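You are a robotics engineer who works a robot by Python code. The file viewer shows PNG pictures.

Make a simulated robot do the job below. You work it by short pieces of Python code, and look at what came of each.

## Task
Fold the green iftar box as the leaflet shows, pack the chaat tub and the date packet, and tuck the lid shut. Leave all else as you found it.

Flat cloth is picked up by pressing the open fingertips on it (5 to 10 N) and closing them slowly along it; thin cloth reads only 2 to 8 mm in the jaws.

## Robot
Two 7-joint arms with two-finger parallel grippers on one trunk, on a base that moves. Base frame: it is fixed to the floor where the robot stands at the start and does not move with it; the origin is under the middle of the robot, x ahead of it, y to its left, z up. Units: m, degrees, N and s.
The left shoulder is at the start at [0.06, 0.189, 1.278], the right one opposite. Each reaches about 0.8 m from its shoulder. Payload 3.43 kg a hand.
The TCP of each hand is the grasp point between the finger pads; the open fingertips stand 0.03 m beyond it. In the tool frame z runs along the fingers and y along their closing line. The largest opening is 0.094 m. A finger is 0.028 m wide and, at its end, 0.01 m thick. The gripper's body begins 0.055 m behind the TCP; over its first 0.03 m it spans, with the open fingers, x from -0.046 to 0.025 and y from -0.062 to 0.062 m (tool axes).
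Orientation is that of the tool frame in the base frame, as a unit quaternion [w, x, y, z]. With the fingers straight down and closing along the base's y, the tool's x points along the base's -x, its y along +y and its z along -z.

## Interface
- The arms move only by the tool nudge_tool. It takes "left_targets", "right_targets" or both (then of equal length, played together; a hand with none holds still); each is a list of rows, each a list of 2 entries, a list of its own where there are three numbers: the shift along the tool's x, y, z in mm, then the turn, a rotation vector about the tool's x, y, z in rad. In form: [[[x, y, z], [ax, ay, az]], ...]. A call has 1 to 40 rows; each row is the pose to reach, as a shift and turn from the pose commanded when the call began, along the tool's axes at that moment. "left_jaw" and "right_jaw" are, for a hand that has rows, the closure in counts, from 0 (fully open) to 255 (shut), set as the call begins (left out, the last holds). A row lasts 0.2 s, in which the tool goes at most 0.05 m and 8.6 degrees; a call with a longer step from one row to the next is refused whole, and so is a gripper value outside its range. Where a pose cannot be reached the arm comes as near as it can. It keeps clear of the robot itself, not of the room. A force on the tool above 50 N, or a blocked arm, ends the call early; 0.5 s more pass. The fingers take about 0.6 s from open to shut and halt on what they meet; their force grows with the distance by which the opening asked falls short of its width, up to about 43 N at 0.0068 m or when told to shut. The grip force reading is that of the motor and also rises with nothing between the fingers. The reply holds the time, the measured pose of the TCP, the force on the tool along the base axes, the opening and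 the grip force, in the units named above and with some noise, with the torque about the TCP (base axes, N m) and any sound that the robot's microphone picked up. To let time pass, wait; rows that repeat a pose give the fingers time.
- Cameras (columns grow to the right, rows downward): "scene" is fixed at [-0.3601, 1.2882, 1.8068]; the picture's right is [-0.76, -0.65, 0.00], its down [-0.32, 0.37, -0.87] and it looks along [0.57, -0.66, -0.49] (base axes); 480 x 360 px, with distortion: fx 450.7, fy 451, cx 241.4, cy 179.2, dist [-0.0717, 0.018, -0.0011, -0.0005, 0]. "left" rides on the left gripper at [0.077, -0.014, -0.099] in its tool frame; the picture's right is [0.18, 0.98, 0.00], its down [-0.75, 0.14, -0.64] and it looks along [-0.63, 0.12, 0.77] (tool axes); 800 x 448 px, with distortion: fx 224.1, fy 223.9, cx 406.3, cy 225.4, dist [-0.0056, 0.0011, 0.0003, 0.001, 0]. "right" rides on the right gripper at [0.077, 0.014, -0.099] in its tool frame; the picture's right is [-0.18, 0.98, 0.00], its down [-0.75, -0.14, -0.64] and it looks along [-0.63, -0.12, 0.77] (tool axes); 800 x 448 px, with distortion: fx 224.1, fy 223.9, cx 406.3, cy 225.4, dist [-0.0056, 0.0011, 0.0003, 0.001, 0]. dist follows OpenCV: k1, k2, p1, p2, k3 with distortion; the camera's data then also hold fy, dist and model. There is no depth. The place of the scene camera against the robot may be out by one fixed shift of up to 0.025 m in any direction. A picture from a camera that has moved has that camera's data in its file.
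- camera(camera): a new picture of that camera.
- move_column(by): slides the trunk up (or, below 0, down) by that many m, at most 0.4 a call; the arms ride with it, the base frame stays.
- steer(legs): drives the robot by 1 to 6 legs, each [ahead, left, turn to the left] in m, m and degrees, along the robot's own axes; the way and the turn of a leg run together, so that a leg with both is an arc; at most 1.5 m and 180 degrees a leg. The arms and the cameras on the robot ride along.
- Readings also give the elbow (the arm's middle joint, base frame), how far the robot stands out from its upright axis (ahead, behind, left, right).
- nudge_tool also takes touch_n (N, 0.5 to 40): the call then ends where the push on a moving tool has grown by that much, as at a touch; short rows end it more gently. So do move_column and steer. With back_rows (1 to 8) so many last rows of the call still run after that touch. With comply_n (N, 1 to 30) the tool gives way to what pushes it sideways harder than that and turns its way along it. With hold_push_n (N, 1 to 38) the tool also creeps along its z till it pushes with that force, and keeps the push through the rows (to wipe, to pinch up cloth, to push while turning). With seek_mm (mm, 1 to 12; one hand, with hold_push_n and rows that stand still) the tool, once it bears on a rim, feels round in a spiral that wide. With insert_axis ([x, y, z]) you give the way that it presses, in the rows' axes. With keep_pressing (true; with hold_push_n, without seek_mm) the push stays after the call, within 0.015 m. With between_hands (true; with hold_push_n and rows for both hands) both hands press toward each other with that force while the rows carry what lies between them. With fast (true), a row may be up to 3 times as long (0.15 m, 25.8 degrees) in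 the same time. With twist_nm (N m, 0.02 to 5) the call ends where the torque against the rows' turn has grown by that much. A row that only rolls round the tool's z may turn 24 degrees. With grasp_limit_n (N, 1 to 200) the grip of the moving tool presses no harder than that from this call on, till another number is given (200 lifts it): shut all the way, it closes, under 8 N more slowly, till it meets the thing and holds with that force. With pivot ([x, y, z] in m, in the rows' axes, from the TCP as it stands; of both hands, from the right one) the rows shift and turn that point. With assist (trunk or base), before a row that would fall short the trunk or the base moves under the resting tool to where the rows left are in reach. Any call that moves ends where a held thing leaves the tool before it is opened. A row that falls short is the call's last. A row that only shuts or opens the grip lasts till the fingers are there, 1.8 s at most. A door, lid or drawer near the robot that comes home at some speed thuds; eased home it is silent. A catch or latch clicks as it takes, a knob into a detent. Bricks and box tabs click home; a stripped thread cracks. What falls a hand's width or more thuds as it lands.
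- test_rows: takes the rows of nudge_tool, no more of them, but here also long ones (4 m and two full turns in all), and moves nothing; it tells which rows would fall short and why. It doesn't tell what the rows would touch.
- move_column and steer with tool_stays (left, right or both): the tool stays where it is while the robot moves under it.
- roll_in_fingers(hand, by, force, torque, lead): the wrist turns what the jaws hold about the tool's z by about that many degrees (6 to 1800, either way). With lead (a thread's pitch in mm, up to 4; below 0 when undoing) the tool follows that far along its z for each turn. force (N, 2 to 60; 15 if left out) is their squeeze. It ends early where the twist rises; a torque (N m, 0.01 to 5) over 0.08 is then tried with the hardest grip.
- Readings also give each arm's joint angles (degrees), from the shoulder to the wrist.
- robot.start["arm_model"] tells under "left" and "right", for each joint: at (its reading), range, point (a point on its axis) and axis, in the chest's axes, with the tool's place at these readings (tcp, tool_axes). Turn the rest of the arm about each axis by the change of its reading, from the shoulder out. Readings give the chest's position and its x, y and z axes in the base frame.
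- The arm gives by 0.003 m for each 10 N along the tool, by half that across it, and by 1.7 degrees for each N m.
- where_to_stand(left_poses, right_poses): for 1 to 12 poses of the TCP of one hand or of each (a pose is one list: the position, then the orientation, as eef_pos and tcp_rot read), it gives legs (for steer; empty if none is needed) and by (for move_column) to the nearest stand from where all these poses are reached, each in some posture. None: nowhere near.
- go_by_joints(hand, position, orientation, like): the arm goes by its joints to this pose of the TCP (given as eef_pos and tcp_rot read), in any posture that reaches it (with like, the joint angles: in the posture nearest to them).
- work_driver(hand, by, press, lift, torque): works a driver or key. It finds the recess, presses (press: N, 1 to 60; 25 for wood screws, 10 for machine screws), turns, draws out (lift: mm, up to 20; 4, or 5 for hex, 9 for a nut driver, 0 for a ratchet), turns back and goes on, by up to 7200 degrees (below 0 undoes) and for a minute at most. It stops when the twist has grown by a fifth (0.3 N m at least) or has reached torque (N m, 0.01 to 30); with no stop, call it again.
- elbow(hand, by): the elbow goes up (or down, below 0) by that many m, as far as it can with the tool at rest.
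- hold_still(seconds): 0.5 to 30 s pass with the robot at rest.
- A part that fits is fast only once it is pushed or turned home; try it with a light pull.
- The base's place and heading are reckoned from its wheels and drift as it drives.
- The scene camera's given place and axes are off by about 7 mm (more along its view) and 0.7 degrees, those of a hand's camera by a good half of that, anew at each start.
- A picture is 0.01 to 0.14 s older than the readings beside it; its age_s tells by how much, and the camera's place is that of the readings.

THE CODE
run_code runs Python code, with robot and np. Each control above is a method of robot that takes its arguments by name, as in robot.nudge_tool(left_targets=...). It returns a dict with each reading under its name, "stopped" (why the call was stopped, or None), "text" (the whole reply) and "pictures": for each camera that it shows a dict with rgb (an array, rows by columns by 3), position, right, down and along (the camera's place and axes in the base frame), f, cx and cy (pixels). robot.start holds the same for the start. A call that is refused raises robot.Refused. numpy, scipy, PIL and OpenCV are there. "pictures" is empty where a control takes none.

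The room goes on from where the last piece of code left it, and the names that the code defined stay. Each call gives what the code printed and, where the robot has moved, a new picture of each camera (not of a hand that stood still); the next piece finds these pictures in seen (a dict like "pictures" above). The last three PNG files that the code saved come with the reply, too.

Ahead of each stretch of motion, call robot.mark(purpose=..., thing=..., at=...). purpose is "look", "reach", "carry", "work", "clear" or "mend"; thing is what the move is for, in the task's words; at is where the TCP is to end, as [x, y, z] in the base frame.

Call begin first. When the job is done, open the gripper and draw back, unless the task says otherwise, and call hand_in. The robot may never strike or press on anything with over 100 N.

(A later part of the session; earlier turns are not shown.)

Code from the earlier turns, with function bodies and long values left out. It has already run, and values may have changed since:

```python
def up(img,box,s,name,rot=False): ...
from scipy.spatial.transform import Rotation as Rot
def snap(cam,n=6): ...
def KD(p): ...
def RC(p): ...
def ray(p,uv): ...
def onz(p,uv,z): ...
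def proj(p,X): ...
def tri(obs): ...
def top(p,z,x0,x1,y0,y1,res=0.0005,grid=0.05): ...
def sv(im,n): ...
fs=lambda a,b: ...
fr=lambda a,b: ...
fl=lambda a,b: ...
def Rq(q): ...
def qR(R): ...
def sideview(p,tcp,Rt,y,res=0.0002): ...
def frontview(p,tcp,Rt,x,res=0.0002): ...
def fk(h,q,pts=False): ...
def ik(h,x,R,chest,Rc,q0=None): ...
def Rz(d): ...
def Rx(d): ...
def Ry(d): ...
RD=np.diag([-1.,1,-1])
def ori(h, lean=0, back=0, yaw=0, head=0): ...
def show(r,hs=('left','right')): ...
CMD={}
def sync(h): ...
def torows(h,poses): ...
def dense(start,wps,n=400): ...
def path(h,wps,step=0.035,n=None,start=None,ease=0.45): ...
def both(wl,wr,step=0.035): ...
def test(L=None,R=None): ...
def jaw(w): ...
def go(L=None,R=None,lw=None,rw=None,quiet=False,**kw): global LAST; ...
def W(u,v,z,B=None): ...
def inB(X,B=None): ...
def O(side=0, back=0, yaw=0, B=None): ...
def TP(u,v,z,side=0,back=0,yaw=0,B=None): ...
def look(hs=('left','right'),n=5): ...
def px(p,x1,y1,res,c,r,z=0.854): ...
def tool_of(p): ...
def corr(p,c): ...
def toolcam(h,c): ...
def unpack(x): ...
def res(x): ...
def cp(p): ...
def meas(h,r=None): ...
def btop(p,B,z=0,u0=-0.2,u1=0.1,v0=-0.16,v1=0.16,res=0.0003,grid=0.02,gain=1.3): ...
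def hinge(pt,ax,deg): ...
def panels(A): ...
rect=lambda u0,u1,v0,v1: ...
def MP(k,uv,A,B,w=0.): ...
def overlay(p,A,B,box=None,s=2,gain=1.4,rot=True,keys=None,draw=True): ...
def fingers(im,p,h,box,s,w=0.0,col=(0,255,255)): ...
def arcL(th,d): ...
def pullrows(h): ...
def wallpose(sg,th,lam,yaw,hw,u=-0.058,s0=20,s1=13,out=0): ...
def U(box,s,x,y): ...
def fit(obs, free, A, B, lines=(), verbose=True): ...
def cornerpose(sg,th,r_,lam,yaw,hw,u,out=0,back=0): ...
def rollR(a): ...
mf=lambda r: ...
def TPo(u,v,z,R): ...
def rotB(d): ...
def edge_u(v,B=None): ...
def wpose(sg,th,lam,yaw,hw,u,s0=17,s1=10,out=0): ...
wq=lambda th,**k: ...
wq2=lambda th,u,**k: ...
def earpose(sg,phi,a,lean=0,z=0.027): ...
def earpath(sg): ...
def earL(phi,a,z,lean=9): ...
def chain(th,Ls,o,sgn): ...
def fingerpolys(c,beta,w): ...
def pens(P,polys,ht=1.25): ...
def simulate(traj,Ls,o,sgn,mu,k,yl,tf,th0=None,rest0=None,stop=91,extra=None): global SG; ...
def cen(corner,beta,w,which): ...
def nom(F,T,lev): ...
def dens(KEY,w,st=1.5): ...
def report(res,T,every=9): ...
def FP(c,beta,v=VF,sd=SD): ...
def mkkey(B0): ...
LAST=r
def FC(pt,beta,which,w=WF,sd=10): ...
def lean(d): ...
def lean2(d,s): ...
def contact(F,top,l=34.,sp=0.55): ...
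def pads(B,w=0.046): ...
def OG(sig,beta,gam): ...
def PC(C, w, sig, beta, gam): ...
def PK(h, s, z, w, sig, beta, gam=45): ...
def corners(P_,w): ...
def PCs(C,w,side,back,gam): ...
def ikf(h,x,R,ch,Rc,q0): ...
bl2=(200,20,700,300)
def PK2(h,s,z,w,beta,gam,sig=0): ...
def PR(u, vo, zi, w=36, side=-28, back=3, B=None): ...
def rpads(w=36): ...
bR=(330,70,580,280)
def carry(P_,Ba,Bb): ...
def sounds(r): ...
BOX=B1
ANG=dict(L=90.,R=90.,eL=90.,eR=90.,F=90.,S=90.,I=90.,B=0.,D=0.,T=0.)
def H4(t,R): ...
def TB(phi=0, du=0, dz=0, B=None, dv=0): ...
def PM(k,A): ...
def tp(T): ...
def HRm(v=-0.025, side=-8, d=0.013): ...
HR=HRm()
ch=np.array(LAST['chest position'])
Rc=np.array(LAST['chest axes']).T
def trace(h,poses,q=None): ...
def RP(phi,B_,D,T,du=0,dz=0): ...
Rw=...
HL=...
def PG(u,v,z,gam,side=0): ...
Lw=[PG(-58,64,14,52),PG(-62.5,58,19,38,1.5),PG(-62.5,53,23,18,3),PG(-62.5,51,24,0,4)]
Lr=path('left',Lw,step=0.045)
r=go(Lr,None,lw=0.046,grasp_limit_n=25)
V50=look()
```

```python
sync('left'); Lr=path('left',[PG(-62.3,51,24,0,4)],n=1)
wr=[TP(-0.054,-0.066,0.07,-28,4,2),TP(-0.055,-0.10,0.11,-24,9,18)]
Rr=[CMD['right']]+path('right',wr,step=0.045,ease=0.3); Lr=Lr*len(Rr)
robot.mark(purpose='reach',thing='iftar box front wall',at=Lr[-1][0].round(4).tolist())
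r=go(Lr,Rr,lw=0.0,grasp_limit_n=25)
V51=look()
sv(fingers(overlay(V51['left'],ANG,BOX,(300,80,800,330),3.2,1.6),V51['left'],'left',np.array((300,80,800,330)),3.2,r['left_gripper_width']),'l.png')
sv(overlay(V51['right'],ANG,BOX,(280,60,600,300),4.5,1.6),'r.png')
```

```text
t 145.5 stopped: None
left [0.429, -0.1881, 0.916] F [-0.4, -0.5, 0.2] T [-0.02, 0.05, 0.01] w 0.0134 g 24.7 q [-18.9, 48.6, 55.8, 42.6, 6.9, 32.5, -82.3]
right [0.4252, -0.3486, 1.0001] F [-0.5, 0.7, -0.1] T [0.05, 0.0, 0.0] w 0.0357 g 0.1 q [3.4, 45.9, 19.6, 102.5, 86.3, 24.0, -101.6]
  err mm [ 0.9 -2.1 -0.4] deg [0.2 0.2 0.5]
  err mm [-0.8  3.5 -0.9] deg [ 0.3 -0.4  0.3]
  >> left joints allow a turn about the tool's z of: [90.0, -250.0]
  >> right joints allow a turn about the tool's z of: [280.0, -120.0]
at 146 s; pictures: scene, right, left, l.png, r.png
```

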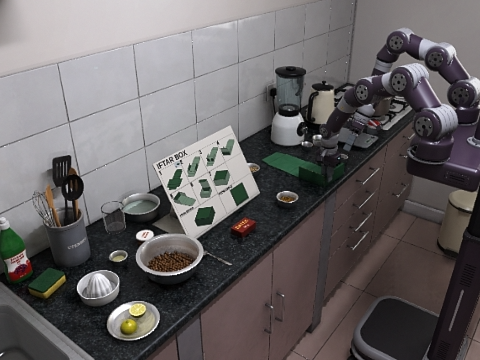

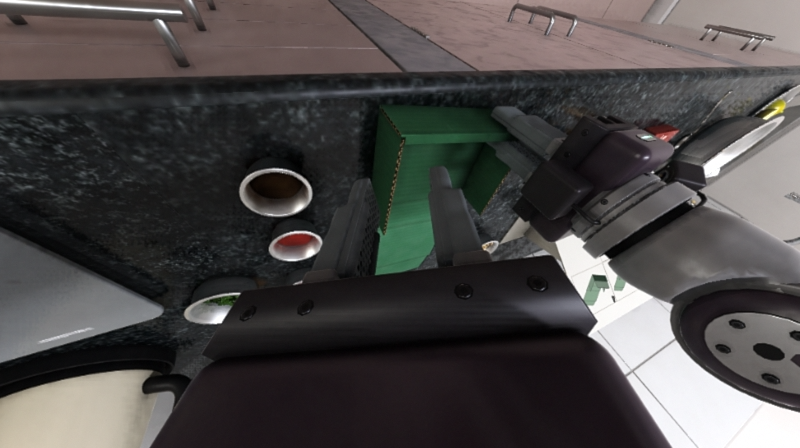

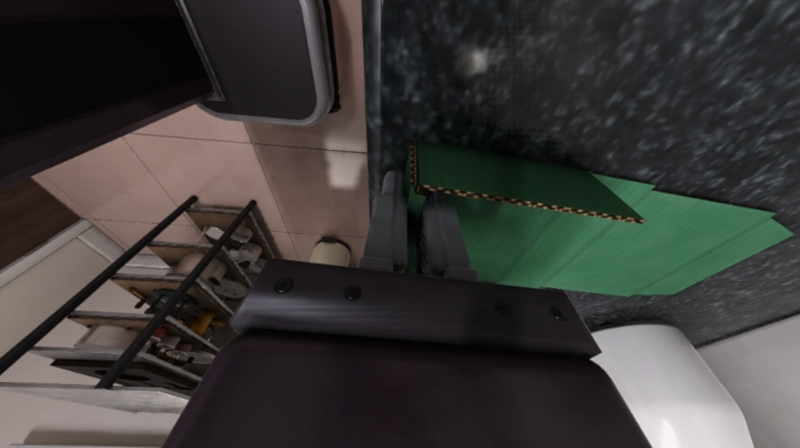

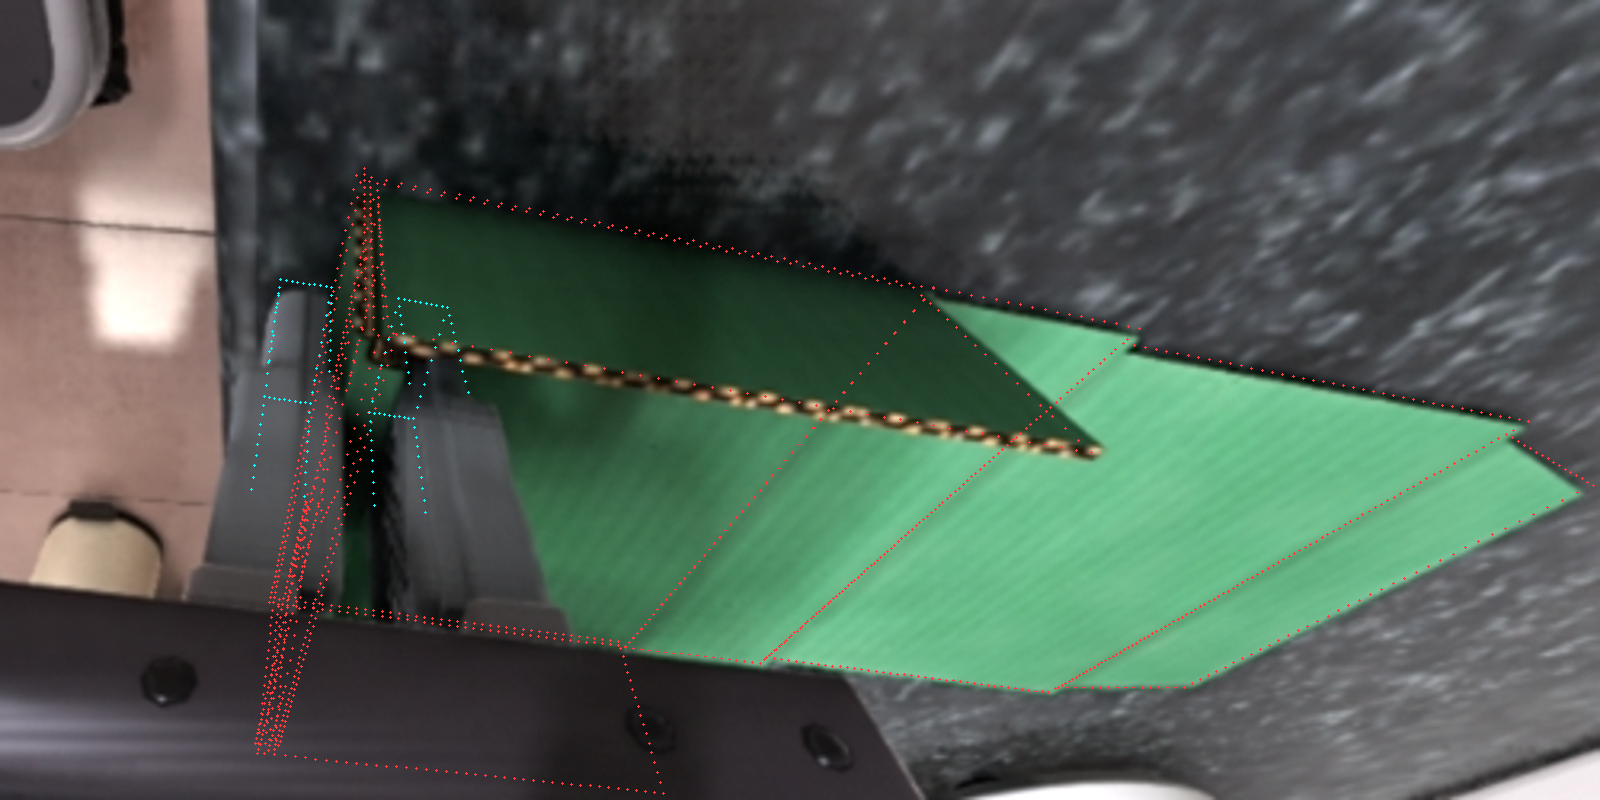

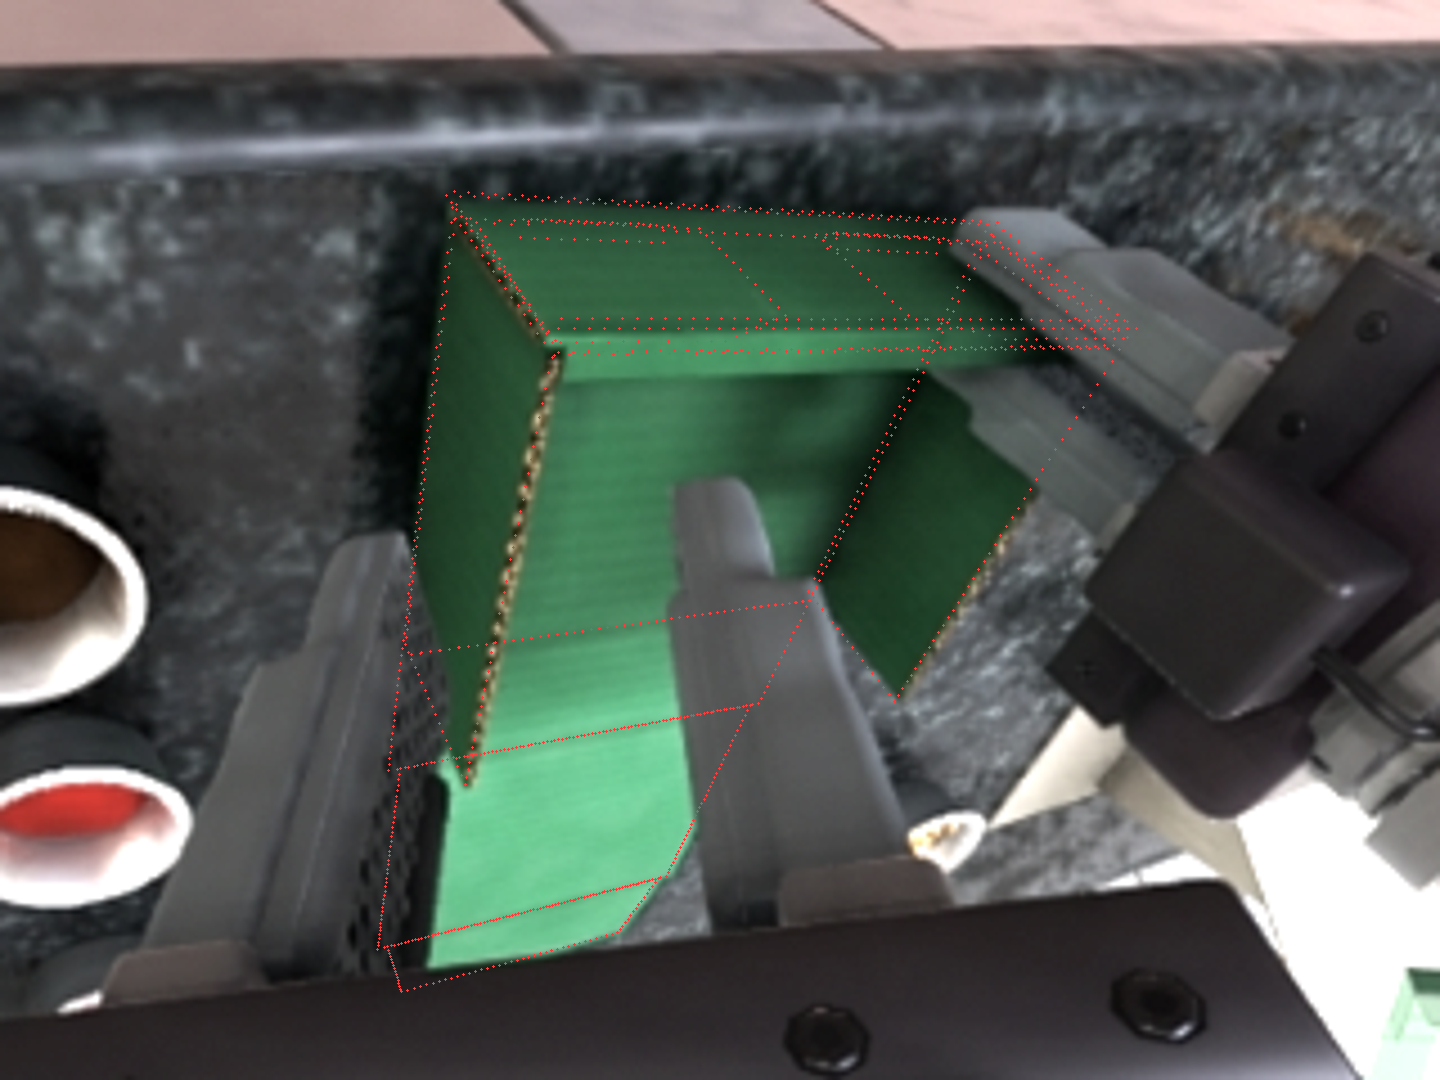

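```python
PL=snap('left',16); PL['hand']='left'; PRi=snap('right',16); PRi['hand']='right'
b1=(385,130,465,230); b2=(365,95,445,175)
sv(np.hstack([overlay(PL,ANG,BOX,b1,10,3.5,draw=False),overlay(V50['left'],ANG,BOX,b1,10,3.5,draw=False)]),'l.png')
sv(overlay(PRi,ANG,BOX,b2,12,2.5,draw=False),'r.png')
```

```text
at 146 s; pictures: l.png, r.png
```

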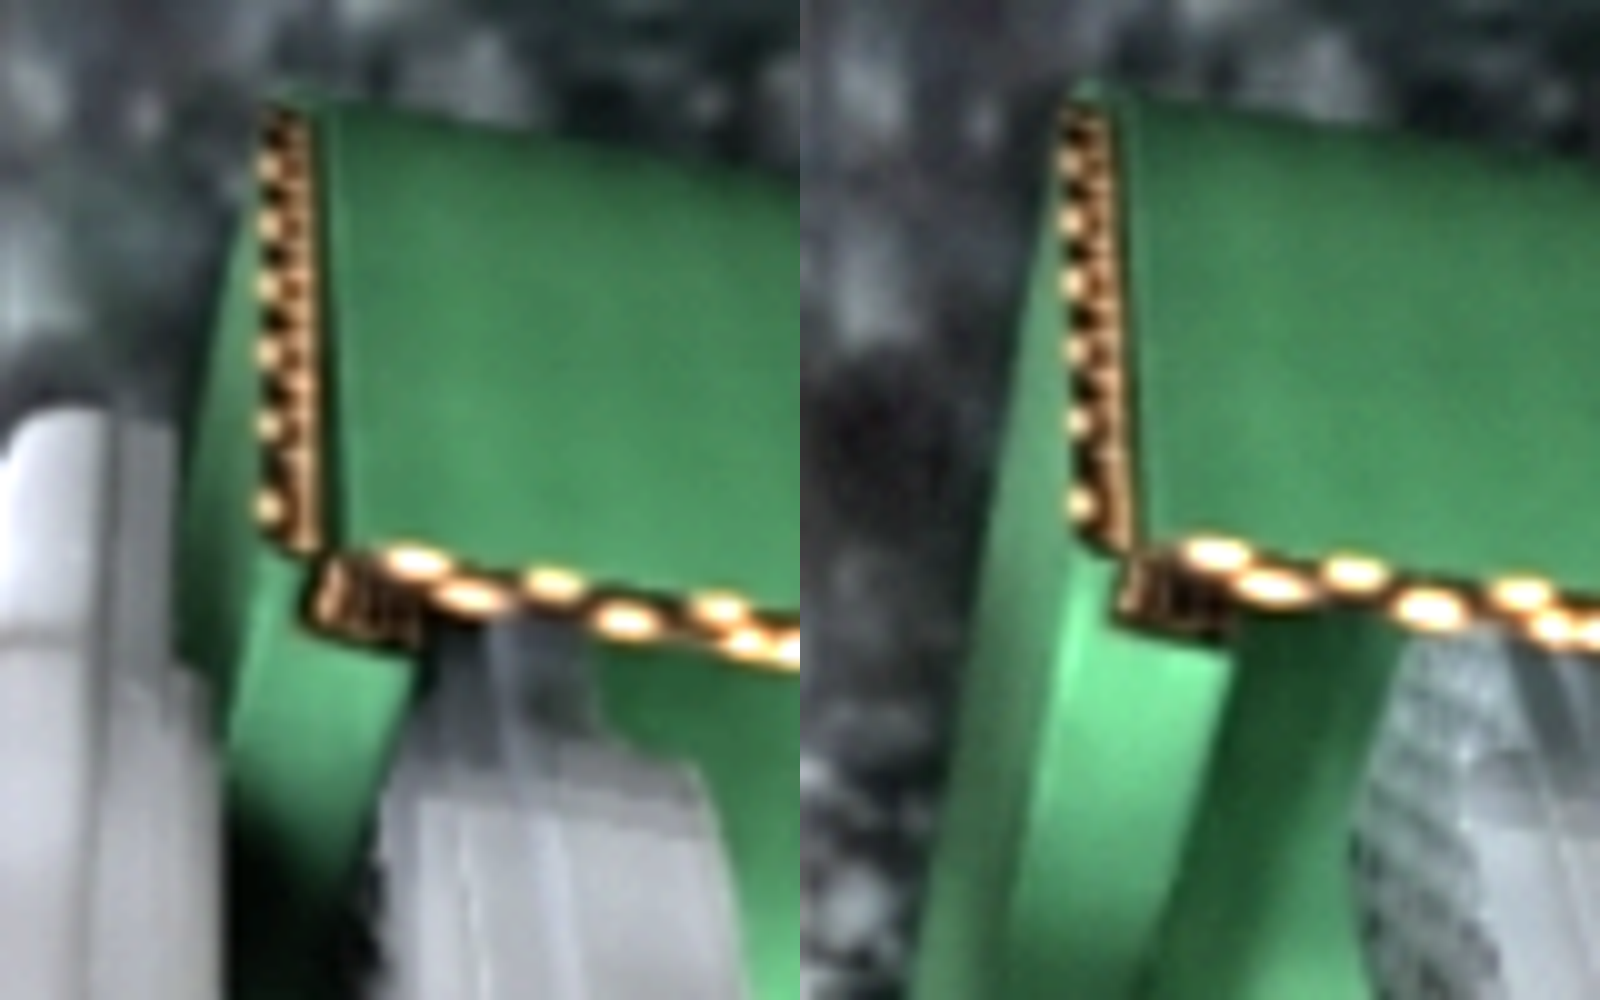

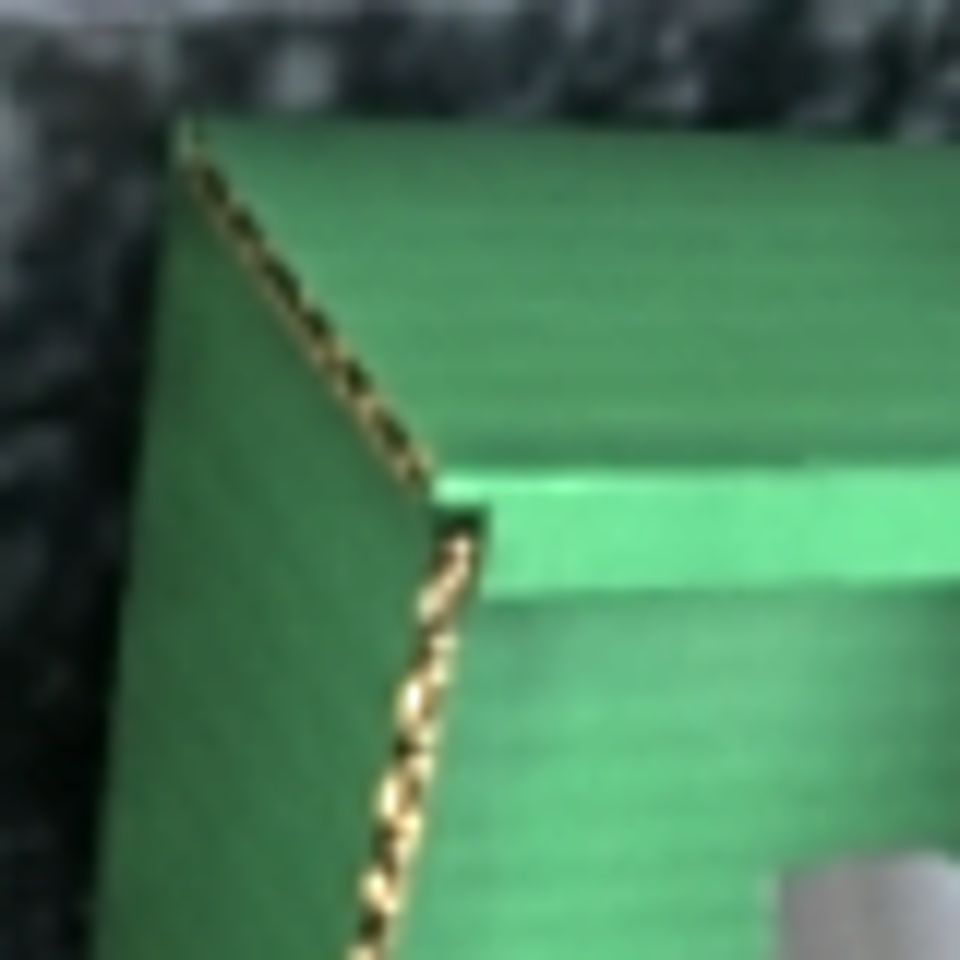

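```python
V=V51; b3=(300,80,800,330); b4=(280,60,600,300)
obs=[(V['left'],'L',(64.3,132,-1.25),U(b3,3.2,1102,453)),(V['left'],'B',(122.5,76.7,0),U(b3,3.2,1140,333)),(V['left'],'D',(246,72.5,0),U(b3,3.2,1525,427)),(V['left'],'T',(293,58,0),U(b3,3.2,1582,491)),(V['left'],'T',(293,-58,0),U(b3,3.2,1188,685)),
     (V['left'],'F',(-120.5,77.7,-1.25),(413.5,184.5)),
     (V['right'],'R',(64.3,-132,-1.25),U(b4,4.5,469,783)),(V['right'],'L',(64.3,132,-1.25),U(b4,4.5,898,699)),(V['right'],'F',(-66,-77.7,-2.5),(379.5,105)),(V['right'],'T',(293,58,0),U(b4,4.5,620,932))]
A1,B1=fit(obs,['x','y','a'],ANG,BOX); BOX=B1
sync('left'); sync('right')
HL=np.linalg.inv(TB())@H4(*CMD['left']); print(HL.round(4))
HR=HRm(-0.036,-10,0.013)
PH=68
Lw=[tp(TB(3,0,0.007)@HL)]+[tp(TB(f,0,0.009)@HL) for f in (15,30,45,58,PH)]
def back_off(P_,d): return P_[0]-P_[1][:,2]*d,P_[1]
for T0 in (42,48):
    pre=back_off(RP(PH,0,0,T0,0,0.009),0.045)
    Rw=[TP(-0.055,-0.12,0.20,-18,14,50),TP(-0.04,-0.11,0.31,-13,T0-20,82),pre]
    Lr,Rr=both(Lw,Rw,step=0.042); print(len(Lr),pre[0].round(3)); test(Lr,Rr)
trace('right',Rr[::2]+Rr[-1:]);
for (p_,R_),(pl,Rl) in list(zip(Rr,Lr))[::2]:
    print((inB(p_+R_[:,2]*0.03)*1000).round(),(inB((H4(pl,Rl)@np.linalg.inv(HL)@[0.293,0,0,1])[:3])*1000).round())
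```

```text
{'x': 490.3, 'y': -244.3, 'a': -2.6} res [-0.8 -0.1 -0.   0.   0.3 -0.4  2.4 -0.6 -1.7  1.3  0.4 -6.4 -2.9  1.2
 -1.2  1.1 -1.5 -3.6 -1.3  0.5]
[[-0.0098  0.9999 -0.0035 -0.0627]
 [ 0.9977  0.0096 -0.0672  0.0519]
 [-0.0672 -0.0042 -0.9977  0.0536]
 [ 0.      0.      0.      1.    ]]
15 [ 0.507 -0.294  1.244]
every row is in reach
16 [ 0.499 -0.294  1.24 ]
every row is in reach
right [ 0.424 -0.353  1.01 ] [ 0.17  0.39 -0.9 ] [   3.   44.   19.  104.   84.   23. -103.] 0.0
right [ 0.423 -0.362  1.035] [ 0.19  0.36 -0.91] [   4.   39.   19.  106.   80.   21. -108.] 0.0
right [ 0.423 -0.369  1.067] [ 0.22  0.32 -0.92] [   4.   34.   18.  110.   75.   20. -113.] 0.0
right [ 0.423 -0.371  1.104] [ 0.27  0.28 -0.92] [   2.   27.   17.  114.   70.   17. -119.] 0.0
right [ 0.424 -0.368  1.144] [ 0.35  0.24 -0.91] [   0.   19.   17.  117.   66.   14. -125.] 0.0
right [ 0.428 -0.363  1.182] [ 0.43  0.21 -0.88] [  -2.   13.   16.  119.   62.   11. -131.] 0.0
right [ 0.447 -0.343  1.217] [ 0.46  0.19 -0.87] [  -6.   17.    5.  120.   33.   12. -107.] 0.0
right [ 0.485 -0.307  1.234] [ 0.44  0.16 -0.88] [-11.  23.   1. 109.   8.  19. -81.] 0.0
right [ 0.499 -0.294  1.24 ] [ 0.44  0.15 -0.89] [-13.  26.  -1. 105.   4.  22. -77.] 0.0
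[ -57. -100.  118.] [292.  -0.  24.]
[ -57. -109.  143.] [287.  -0.  70.]
[ -56. -117.  175.] [273.  -0. 125.]
[ -54. -120.  212.] [247.   0. 182.]
[ -50. -119.  252.] [210.  -0. 236.]
[ -44. -114.  291.] [166.  -0. 281.]
[-25. -94. 326.] [121.  -0. 314.]
[ 10. -58. 343.] [ 81.  -0. 335.]
at 146 s; pictures: scene
```

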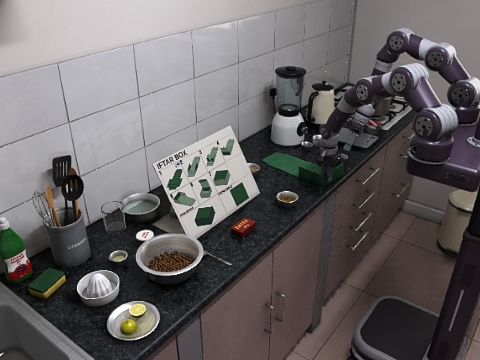

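```python
T0=42; pre=back_off(RP(PH,0,0,T0,0,0.009),0.047)
Rw=[TP(-0.055,-0.12,0.20,-18,14,50),TP(-0.04,-0.11,0.315,-13,T0-20,82),pre]
Lr,Rr=both(Lw,Rw,step=0.042)
robot.mark(purpose='reach',thing='iftar box tuck flap',at=pre[0].round(4).tolist())
r=go(Lr,Rr,rw=0.082)
V52=look()
def BOXof(T):
    # BOX dict (with pitch) for a tray frame
    e=Rot.from_matrix(T[:3,:3]).as_euler('ZYX',degrees=True); return dict(c=T[:2,3].copy(),z=T[2,3],a=e[0],p=e[1],r=e[2])
Tn=H4(*meas('left'))@np.linalg.inv(HL); Bt=BOXof(Tn); print(Bt)
sv(overlay(V52['left'],ANG,Bt,(300,80,800,330),3.2,1.6),'l.png')
sv(fingers(overlay(V52['right'],ANG,Bt,(200,40,650,320),3.5,1.4),V52['right'],'right',np.array((200,40,650,320)),3.5,0.082),'r.png')
```

```text
t 150.0 stopped: None
left [0.3831, -0.1858, 0.8992] F [0.4, -0.6, 0.1] T [0.02, 0.0, -0.03] w 0.0133 g 24.6 q [-32.1, 40.5, 96.0, 40.9, -156.7, 56.1, 90.9]
right [0.507, -0.2965, 1.2415] F [0.0, -0.1, 0.5] T [0.0, 0.0, -0.05] w 0.0822 g 0.0 q [-10.9, 32.1, -7.7, 100.6, 7.2, 33.4, -80.2]
  err mm [ 7.8 -0.2  4.1] deg [1.  9.4 0.5]
  err mm [ 0.6 -2.6 -1.7] deg [-0.1  0.2  0. ]
  >> left joints allow a turn about the tool's z of: [90.0, -260.0]
  >> right joints allow a turn about the tool's z of: [250.0, -90.0]
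{'c': array([ 0.45939466, -0.24238569]), 'z': np.float64(0.9255492902347261), 'a': np.float64(-3.1888920245727457), 'p': np.float64(-58.52026366537279), 'r': np.float64(1.2517595512691473)}
at 150 s; pictures: scene, right, left, l.png, r.png
```

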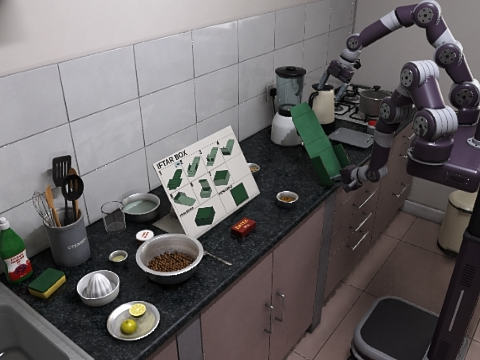

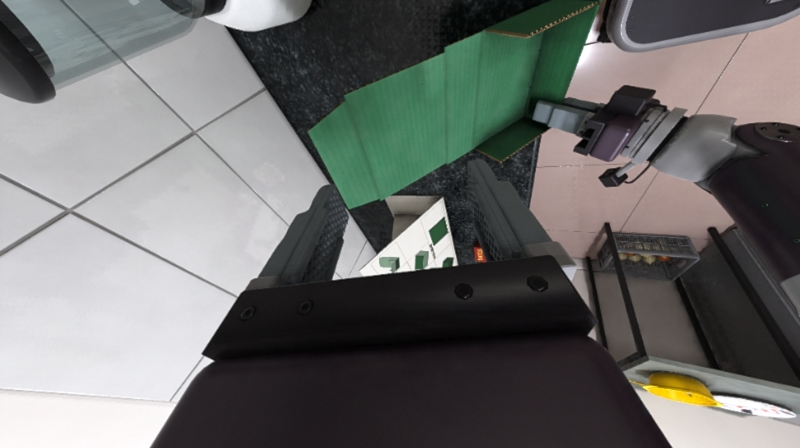

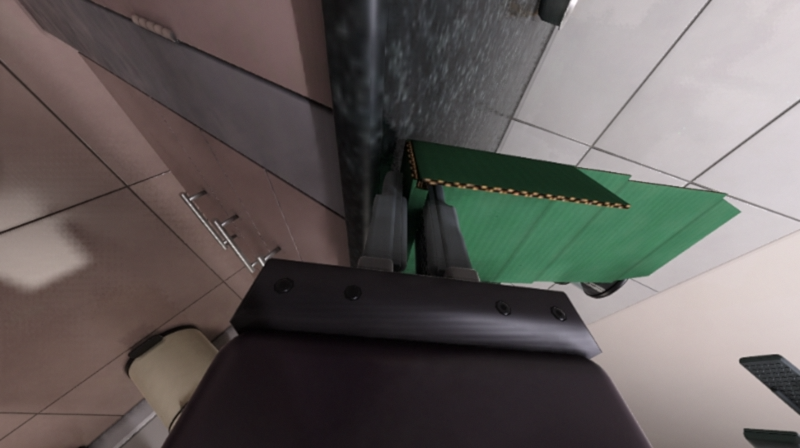

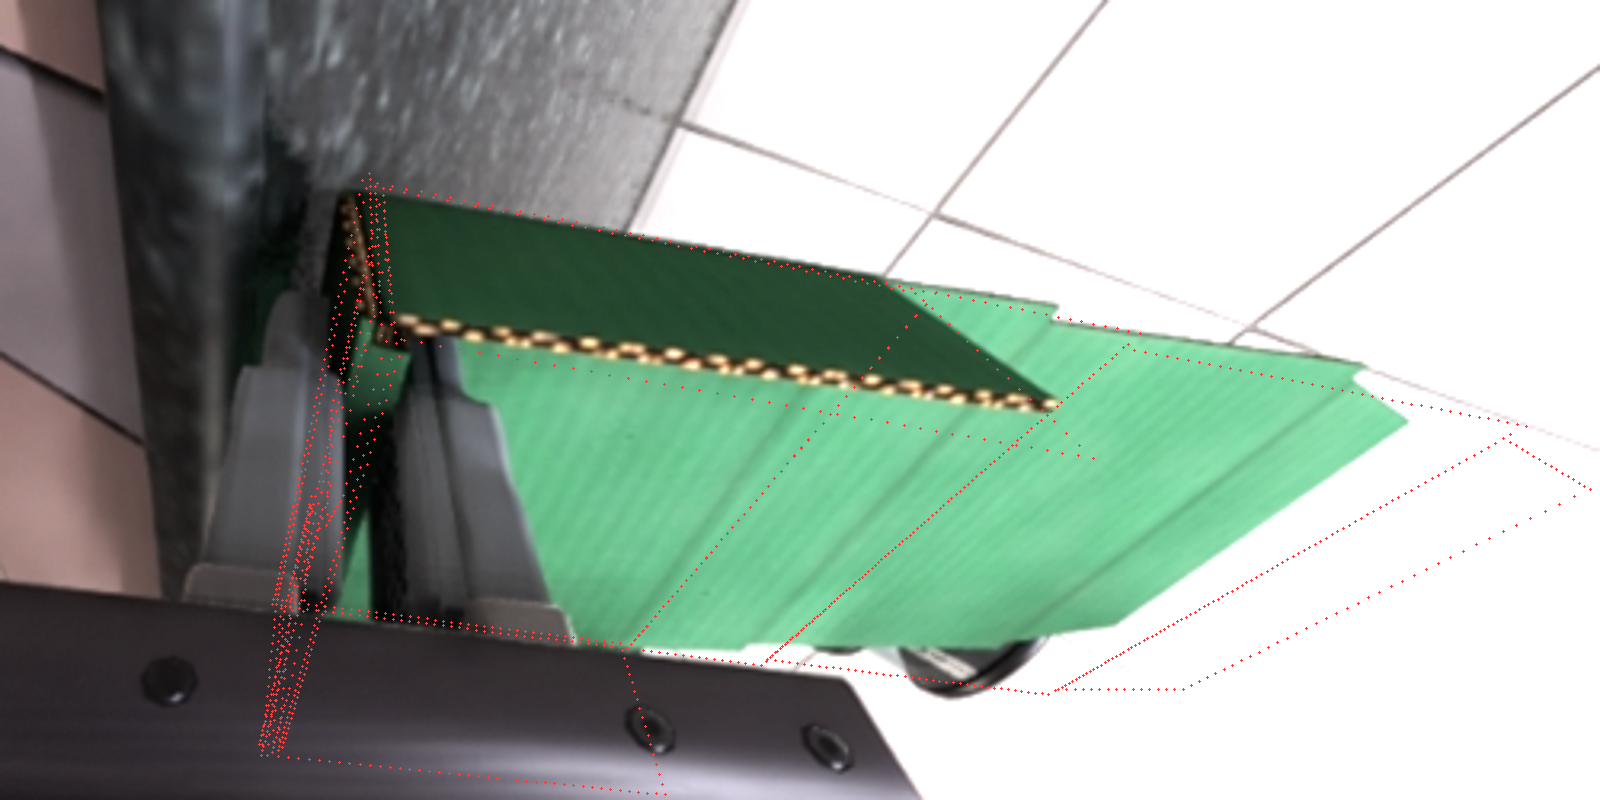

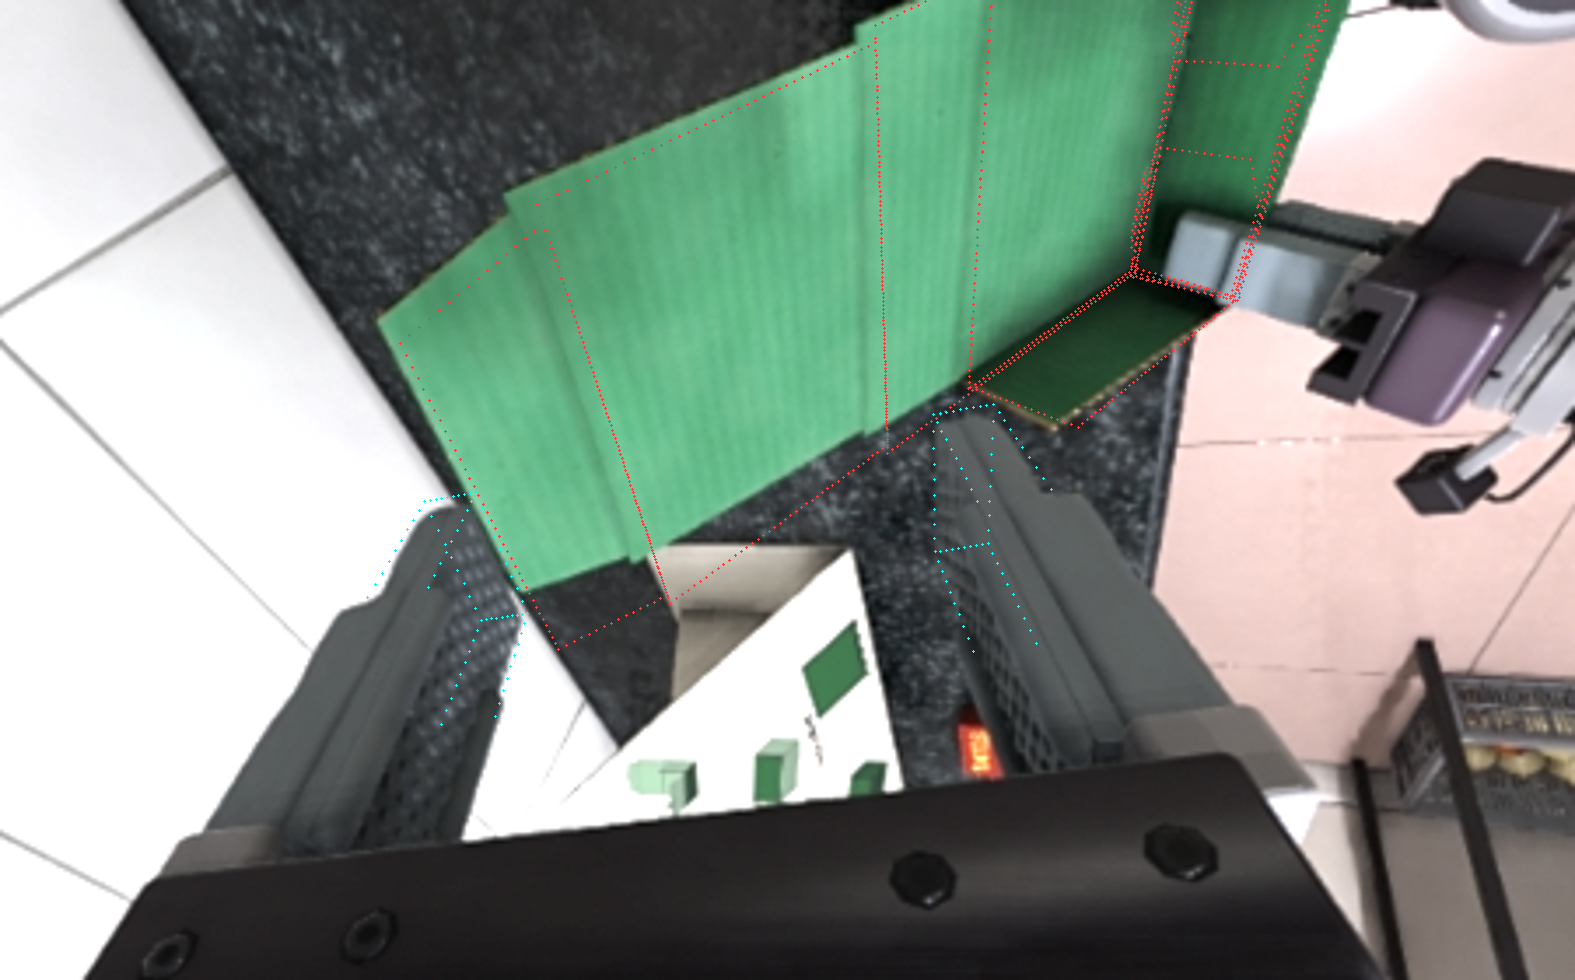

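```python
print(r['text'])
V=V52; b5=(200,40,650,320)
obs=[(V['left'],'L',(64.3,132,-1.25),U(b3,3.2,1056,405)),(V['left'],'B',(122.5,76.7,0),U(b3,3.2,1058,305)),(V['left'],'D',(246,72.5,0),U(b3,3.2,1365,364)),(V['left'],'T',(293,58,0),U(b3,3.2,1409,421)),(V['left'],'T',(293,-58,0),U(b3,3.2,1116,623)),
     (V['left'],'F',(-120.5,77.7,-1.25),U(b3,3.2,368,313)),(V['left'],'F',(-66,77.7,-1.25),U(b3,3.2,347,198)),
     (V['right'],'T',(293,-58,0),U(b5,3.5,378,320)),(V['right'],'T',(293,58,0),U(b5,3.5,524,592)),(V['right'],'D',(246,-72.5,0),U(b5,3.5,506,192)),(V['right'],'D',(246,72.5,0),U(b5,3.5,632,563)),
     (V['right'],'B',(122.5,-76.7,0),U(b5,3.5,856,26)),(V['right'],'B',(122.5,76.7,0),U(b5,3.5,865,437)),(V['right'],'L',(64.3,132,-1.25),U(b5,3.5,1055,429))]
A1,Bt1=fit(obs,['x','y','z','a','p','r','B','D'],ANG,Bt)
for k,uv in (('T',(293,0)),('T',(246,0)),('B',(67.5,0)),('F',(-66,-77)),('F',(-66,77))): print(k,uv,(inB(MP(k,uv,A1,Bt1)[0])*1000).round(1))
print(robot.test_rows(left_targets=[[[0,0,0],[0,0,0]]])['text'])
```

```text
clock: 150.0
left_eef_pos: [0.3831, -0.1858, 0.8992]
left_tcp_rot: [0.368, 0.639, 0.595, 0.319]
left_force: [0.4, -0.6, 0.1]
left_wrist_torque: [0.02, 0.0, -0.03]
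left_gripper_width: 0.0133
left_grip_force: 24.6
left_joint angles: [-32.1, 40.5, 96.0, 40.9, -156.7, 56.1, 90.9]
left_elbow: [0.1656, -0.1455, 1.2785]
right_eef_pos: [0.507, -0.2965, 1.2415]
right_tcp_rot: [0.181, -0.689, 0.699, -0.065]
right_force: [0.0, -0.1, 0.5]
right_wrist_torque: [0.0, 0.0, -0.05]
right_gripper_width: 0.0822
right_grip_force: 0.0
right_joint angles: [-10.9, 32.1, -7.7, 100.6, 7.2, 33.4, -80.2]
right_elbow: [0.2013, -0.3873, 1.5614]
left joints allow a turn about the tool's z of: [90.0, -260.0]
right joints allow a turn about the tool's z of: [250.0, -90.0]
trunk travel left (down, up): [-0.87, 0.12]
robot x, y, heading: [-0.047, -0.2469, 3.2]
stands out: [0.609, 0.247, 0.279, 0.266]
chest position: [-0.0443, -0.2484, 1.2953]
chest axes: [[0.9983, 0.0585, -0.0019], [-0.0585, 0.9983, 0.0002], [0.0019, -0.0001, 1.0]]
{'x': 457.4, 'y': -246.5, 'z': 923.8, 'a': -1.6, 'p': -53.8, 'r': -5.2, 'B': -1.7, 'D': -1.3} res [ 0.7 -0.2  0.5 -1.4  1.3 -3.6  3.8 -5.7  1.   1.3 -0.5  0.8 -2.4 -1.5
 -3.1 -3.6 -1.8 -1.  -0.6 -2.4 -0.4 -2.4  3.1 -3.4 -0.2 -2.4 -0.6 -1.8]
T (293, 0) [148.4  -1.5 289.3]
T (246, 0) [118.8  -1.8 252.8]
B (67.5, 0) [  7.1  -3.  113.5]
F (-66, -77) [-74.3 -81.3  10.1]
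F (-66, 77) [-65.6  72.3   1.8]
every row is in reach
at 150 s; pictures: scene
```

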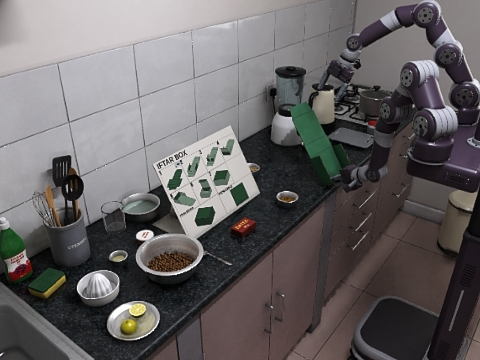

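```python
tm,Rm=meas('left')
for d in (-12,-6,-3,3,6,12):
    Rw_=Rz(BOX['a'])@Ry(-d)@Rz(-BOX['a'])
    print(d,robot.test_rows(left_targets=[[[0,0,0],Rot.from_matrix(Rm.T@Rw_@Rm).as_rotvec().tolist()]])['text'][:170])
def HK(tipuz,d,b,c=0.,w=82,v=-36,side=-10):
    # right hand: rear pad c mm behind the point tipuz, which lies d mm inside the fingertips
    R=O(side,b,90); P=W(tipuz[0]/1000,v/1000,tipuz[1]/1000)
    return P+R[:,1]*(w/2-c)/1000-R[:,2]*(30-d)/1000,R
sync('right')
Rw=[HK((148,289),-14,24,8),HK((148,289),28,24,6)]
Rr=path('right',Rw,step=0.04); test(None,Rr); ch=np.array(LAST['chest position']); Rc=np.array(LAST['chest axes']).T; trace('right',Rr);
```

```text
-12 every row is in reach
-6 every row is in reach
-3 every row is in reach
3 every row is in reach
6 every row is in reach
12 every row is in reach
every row is in reach
right [ 0.528 -0.297  1.235] [ 0.35  0.16 -0.92] [-11.  36.  -8.  96.   7.  34. -80.] 0.0
right [ 0.556 -0.296  1.217] [ 0.37  0.16 -0.91] [-10.  42.  -8.  91.   7.  32. -81.] 0.0
right [ 0.581 -0.293  1.191] [ 0.4   0.16 -0.9 ] [-10.  47.  -8.  86.   7.  30. -82.] 0.0
right [ 0.597 -0.29   1.163] [ 0.41  0.16 -0.9 ] [-10.  52.  -7.  82.   7.  28. -82.] 0.0
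right [ 0.604 -0.286  1.141] [ 0.41  0.16 -0.9 ] [-10.  56.  -7.  79.   7.  27. -82.] 0.0
at 150 s; pictures: scene
```

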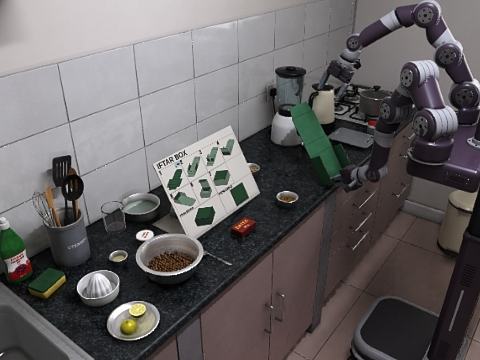

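```python
Rw=[HK((148,289),-16,17,9),HK((148,289),26,16,6)]
Rr=path('right',Rw,step=0.04); test(None,Rr)
robot.mark(purpose='reach',thing='iftar box tuck flap',at=Rr[-1][0].round(4).tolist())
r=go(None,Rr); show(r,['left'])
V53=look()
sv(overlay(V53['left'],A1,Bt1,(400,100,800,448),3.2,1.3),'l.png')
sv(fingers(overlay(V53['right'],A1,Bt1,b5,3.5,1.4),V53['right'],'right',np.array(b5),3.5,0.082),'r.png')
```

```text
every row is in reach
t 151.9 stopped: None
right [0.6022, -0.2823, 1.1474] F [0.1, 0.1, -0.1] T [0.03, -0.01, 0.0] w 0.0822 g 0.0 q [-9.4, 59.0, -9.4, 71.5, 8.2, 41.0, -81.4]
  err mm [0.5 3.7 1. ] deg [ 0.1 -0.  -0.1]
  >> right joints allow a turn about the tool's z of: [250.0, -90.0]
t 151.9 stopped: None
left [0.383, -0.1858, 0.8992] F [0.5, 0.4, -0.3] T [0.02, 0.02, 0.02] w 0.0133 g 24.8 q [-32.1, 40.4, 96.1, 41.0, -156.6, 56.2, 90.9]
at 152 s; pictures: scene, right, l.png, r.png
```

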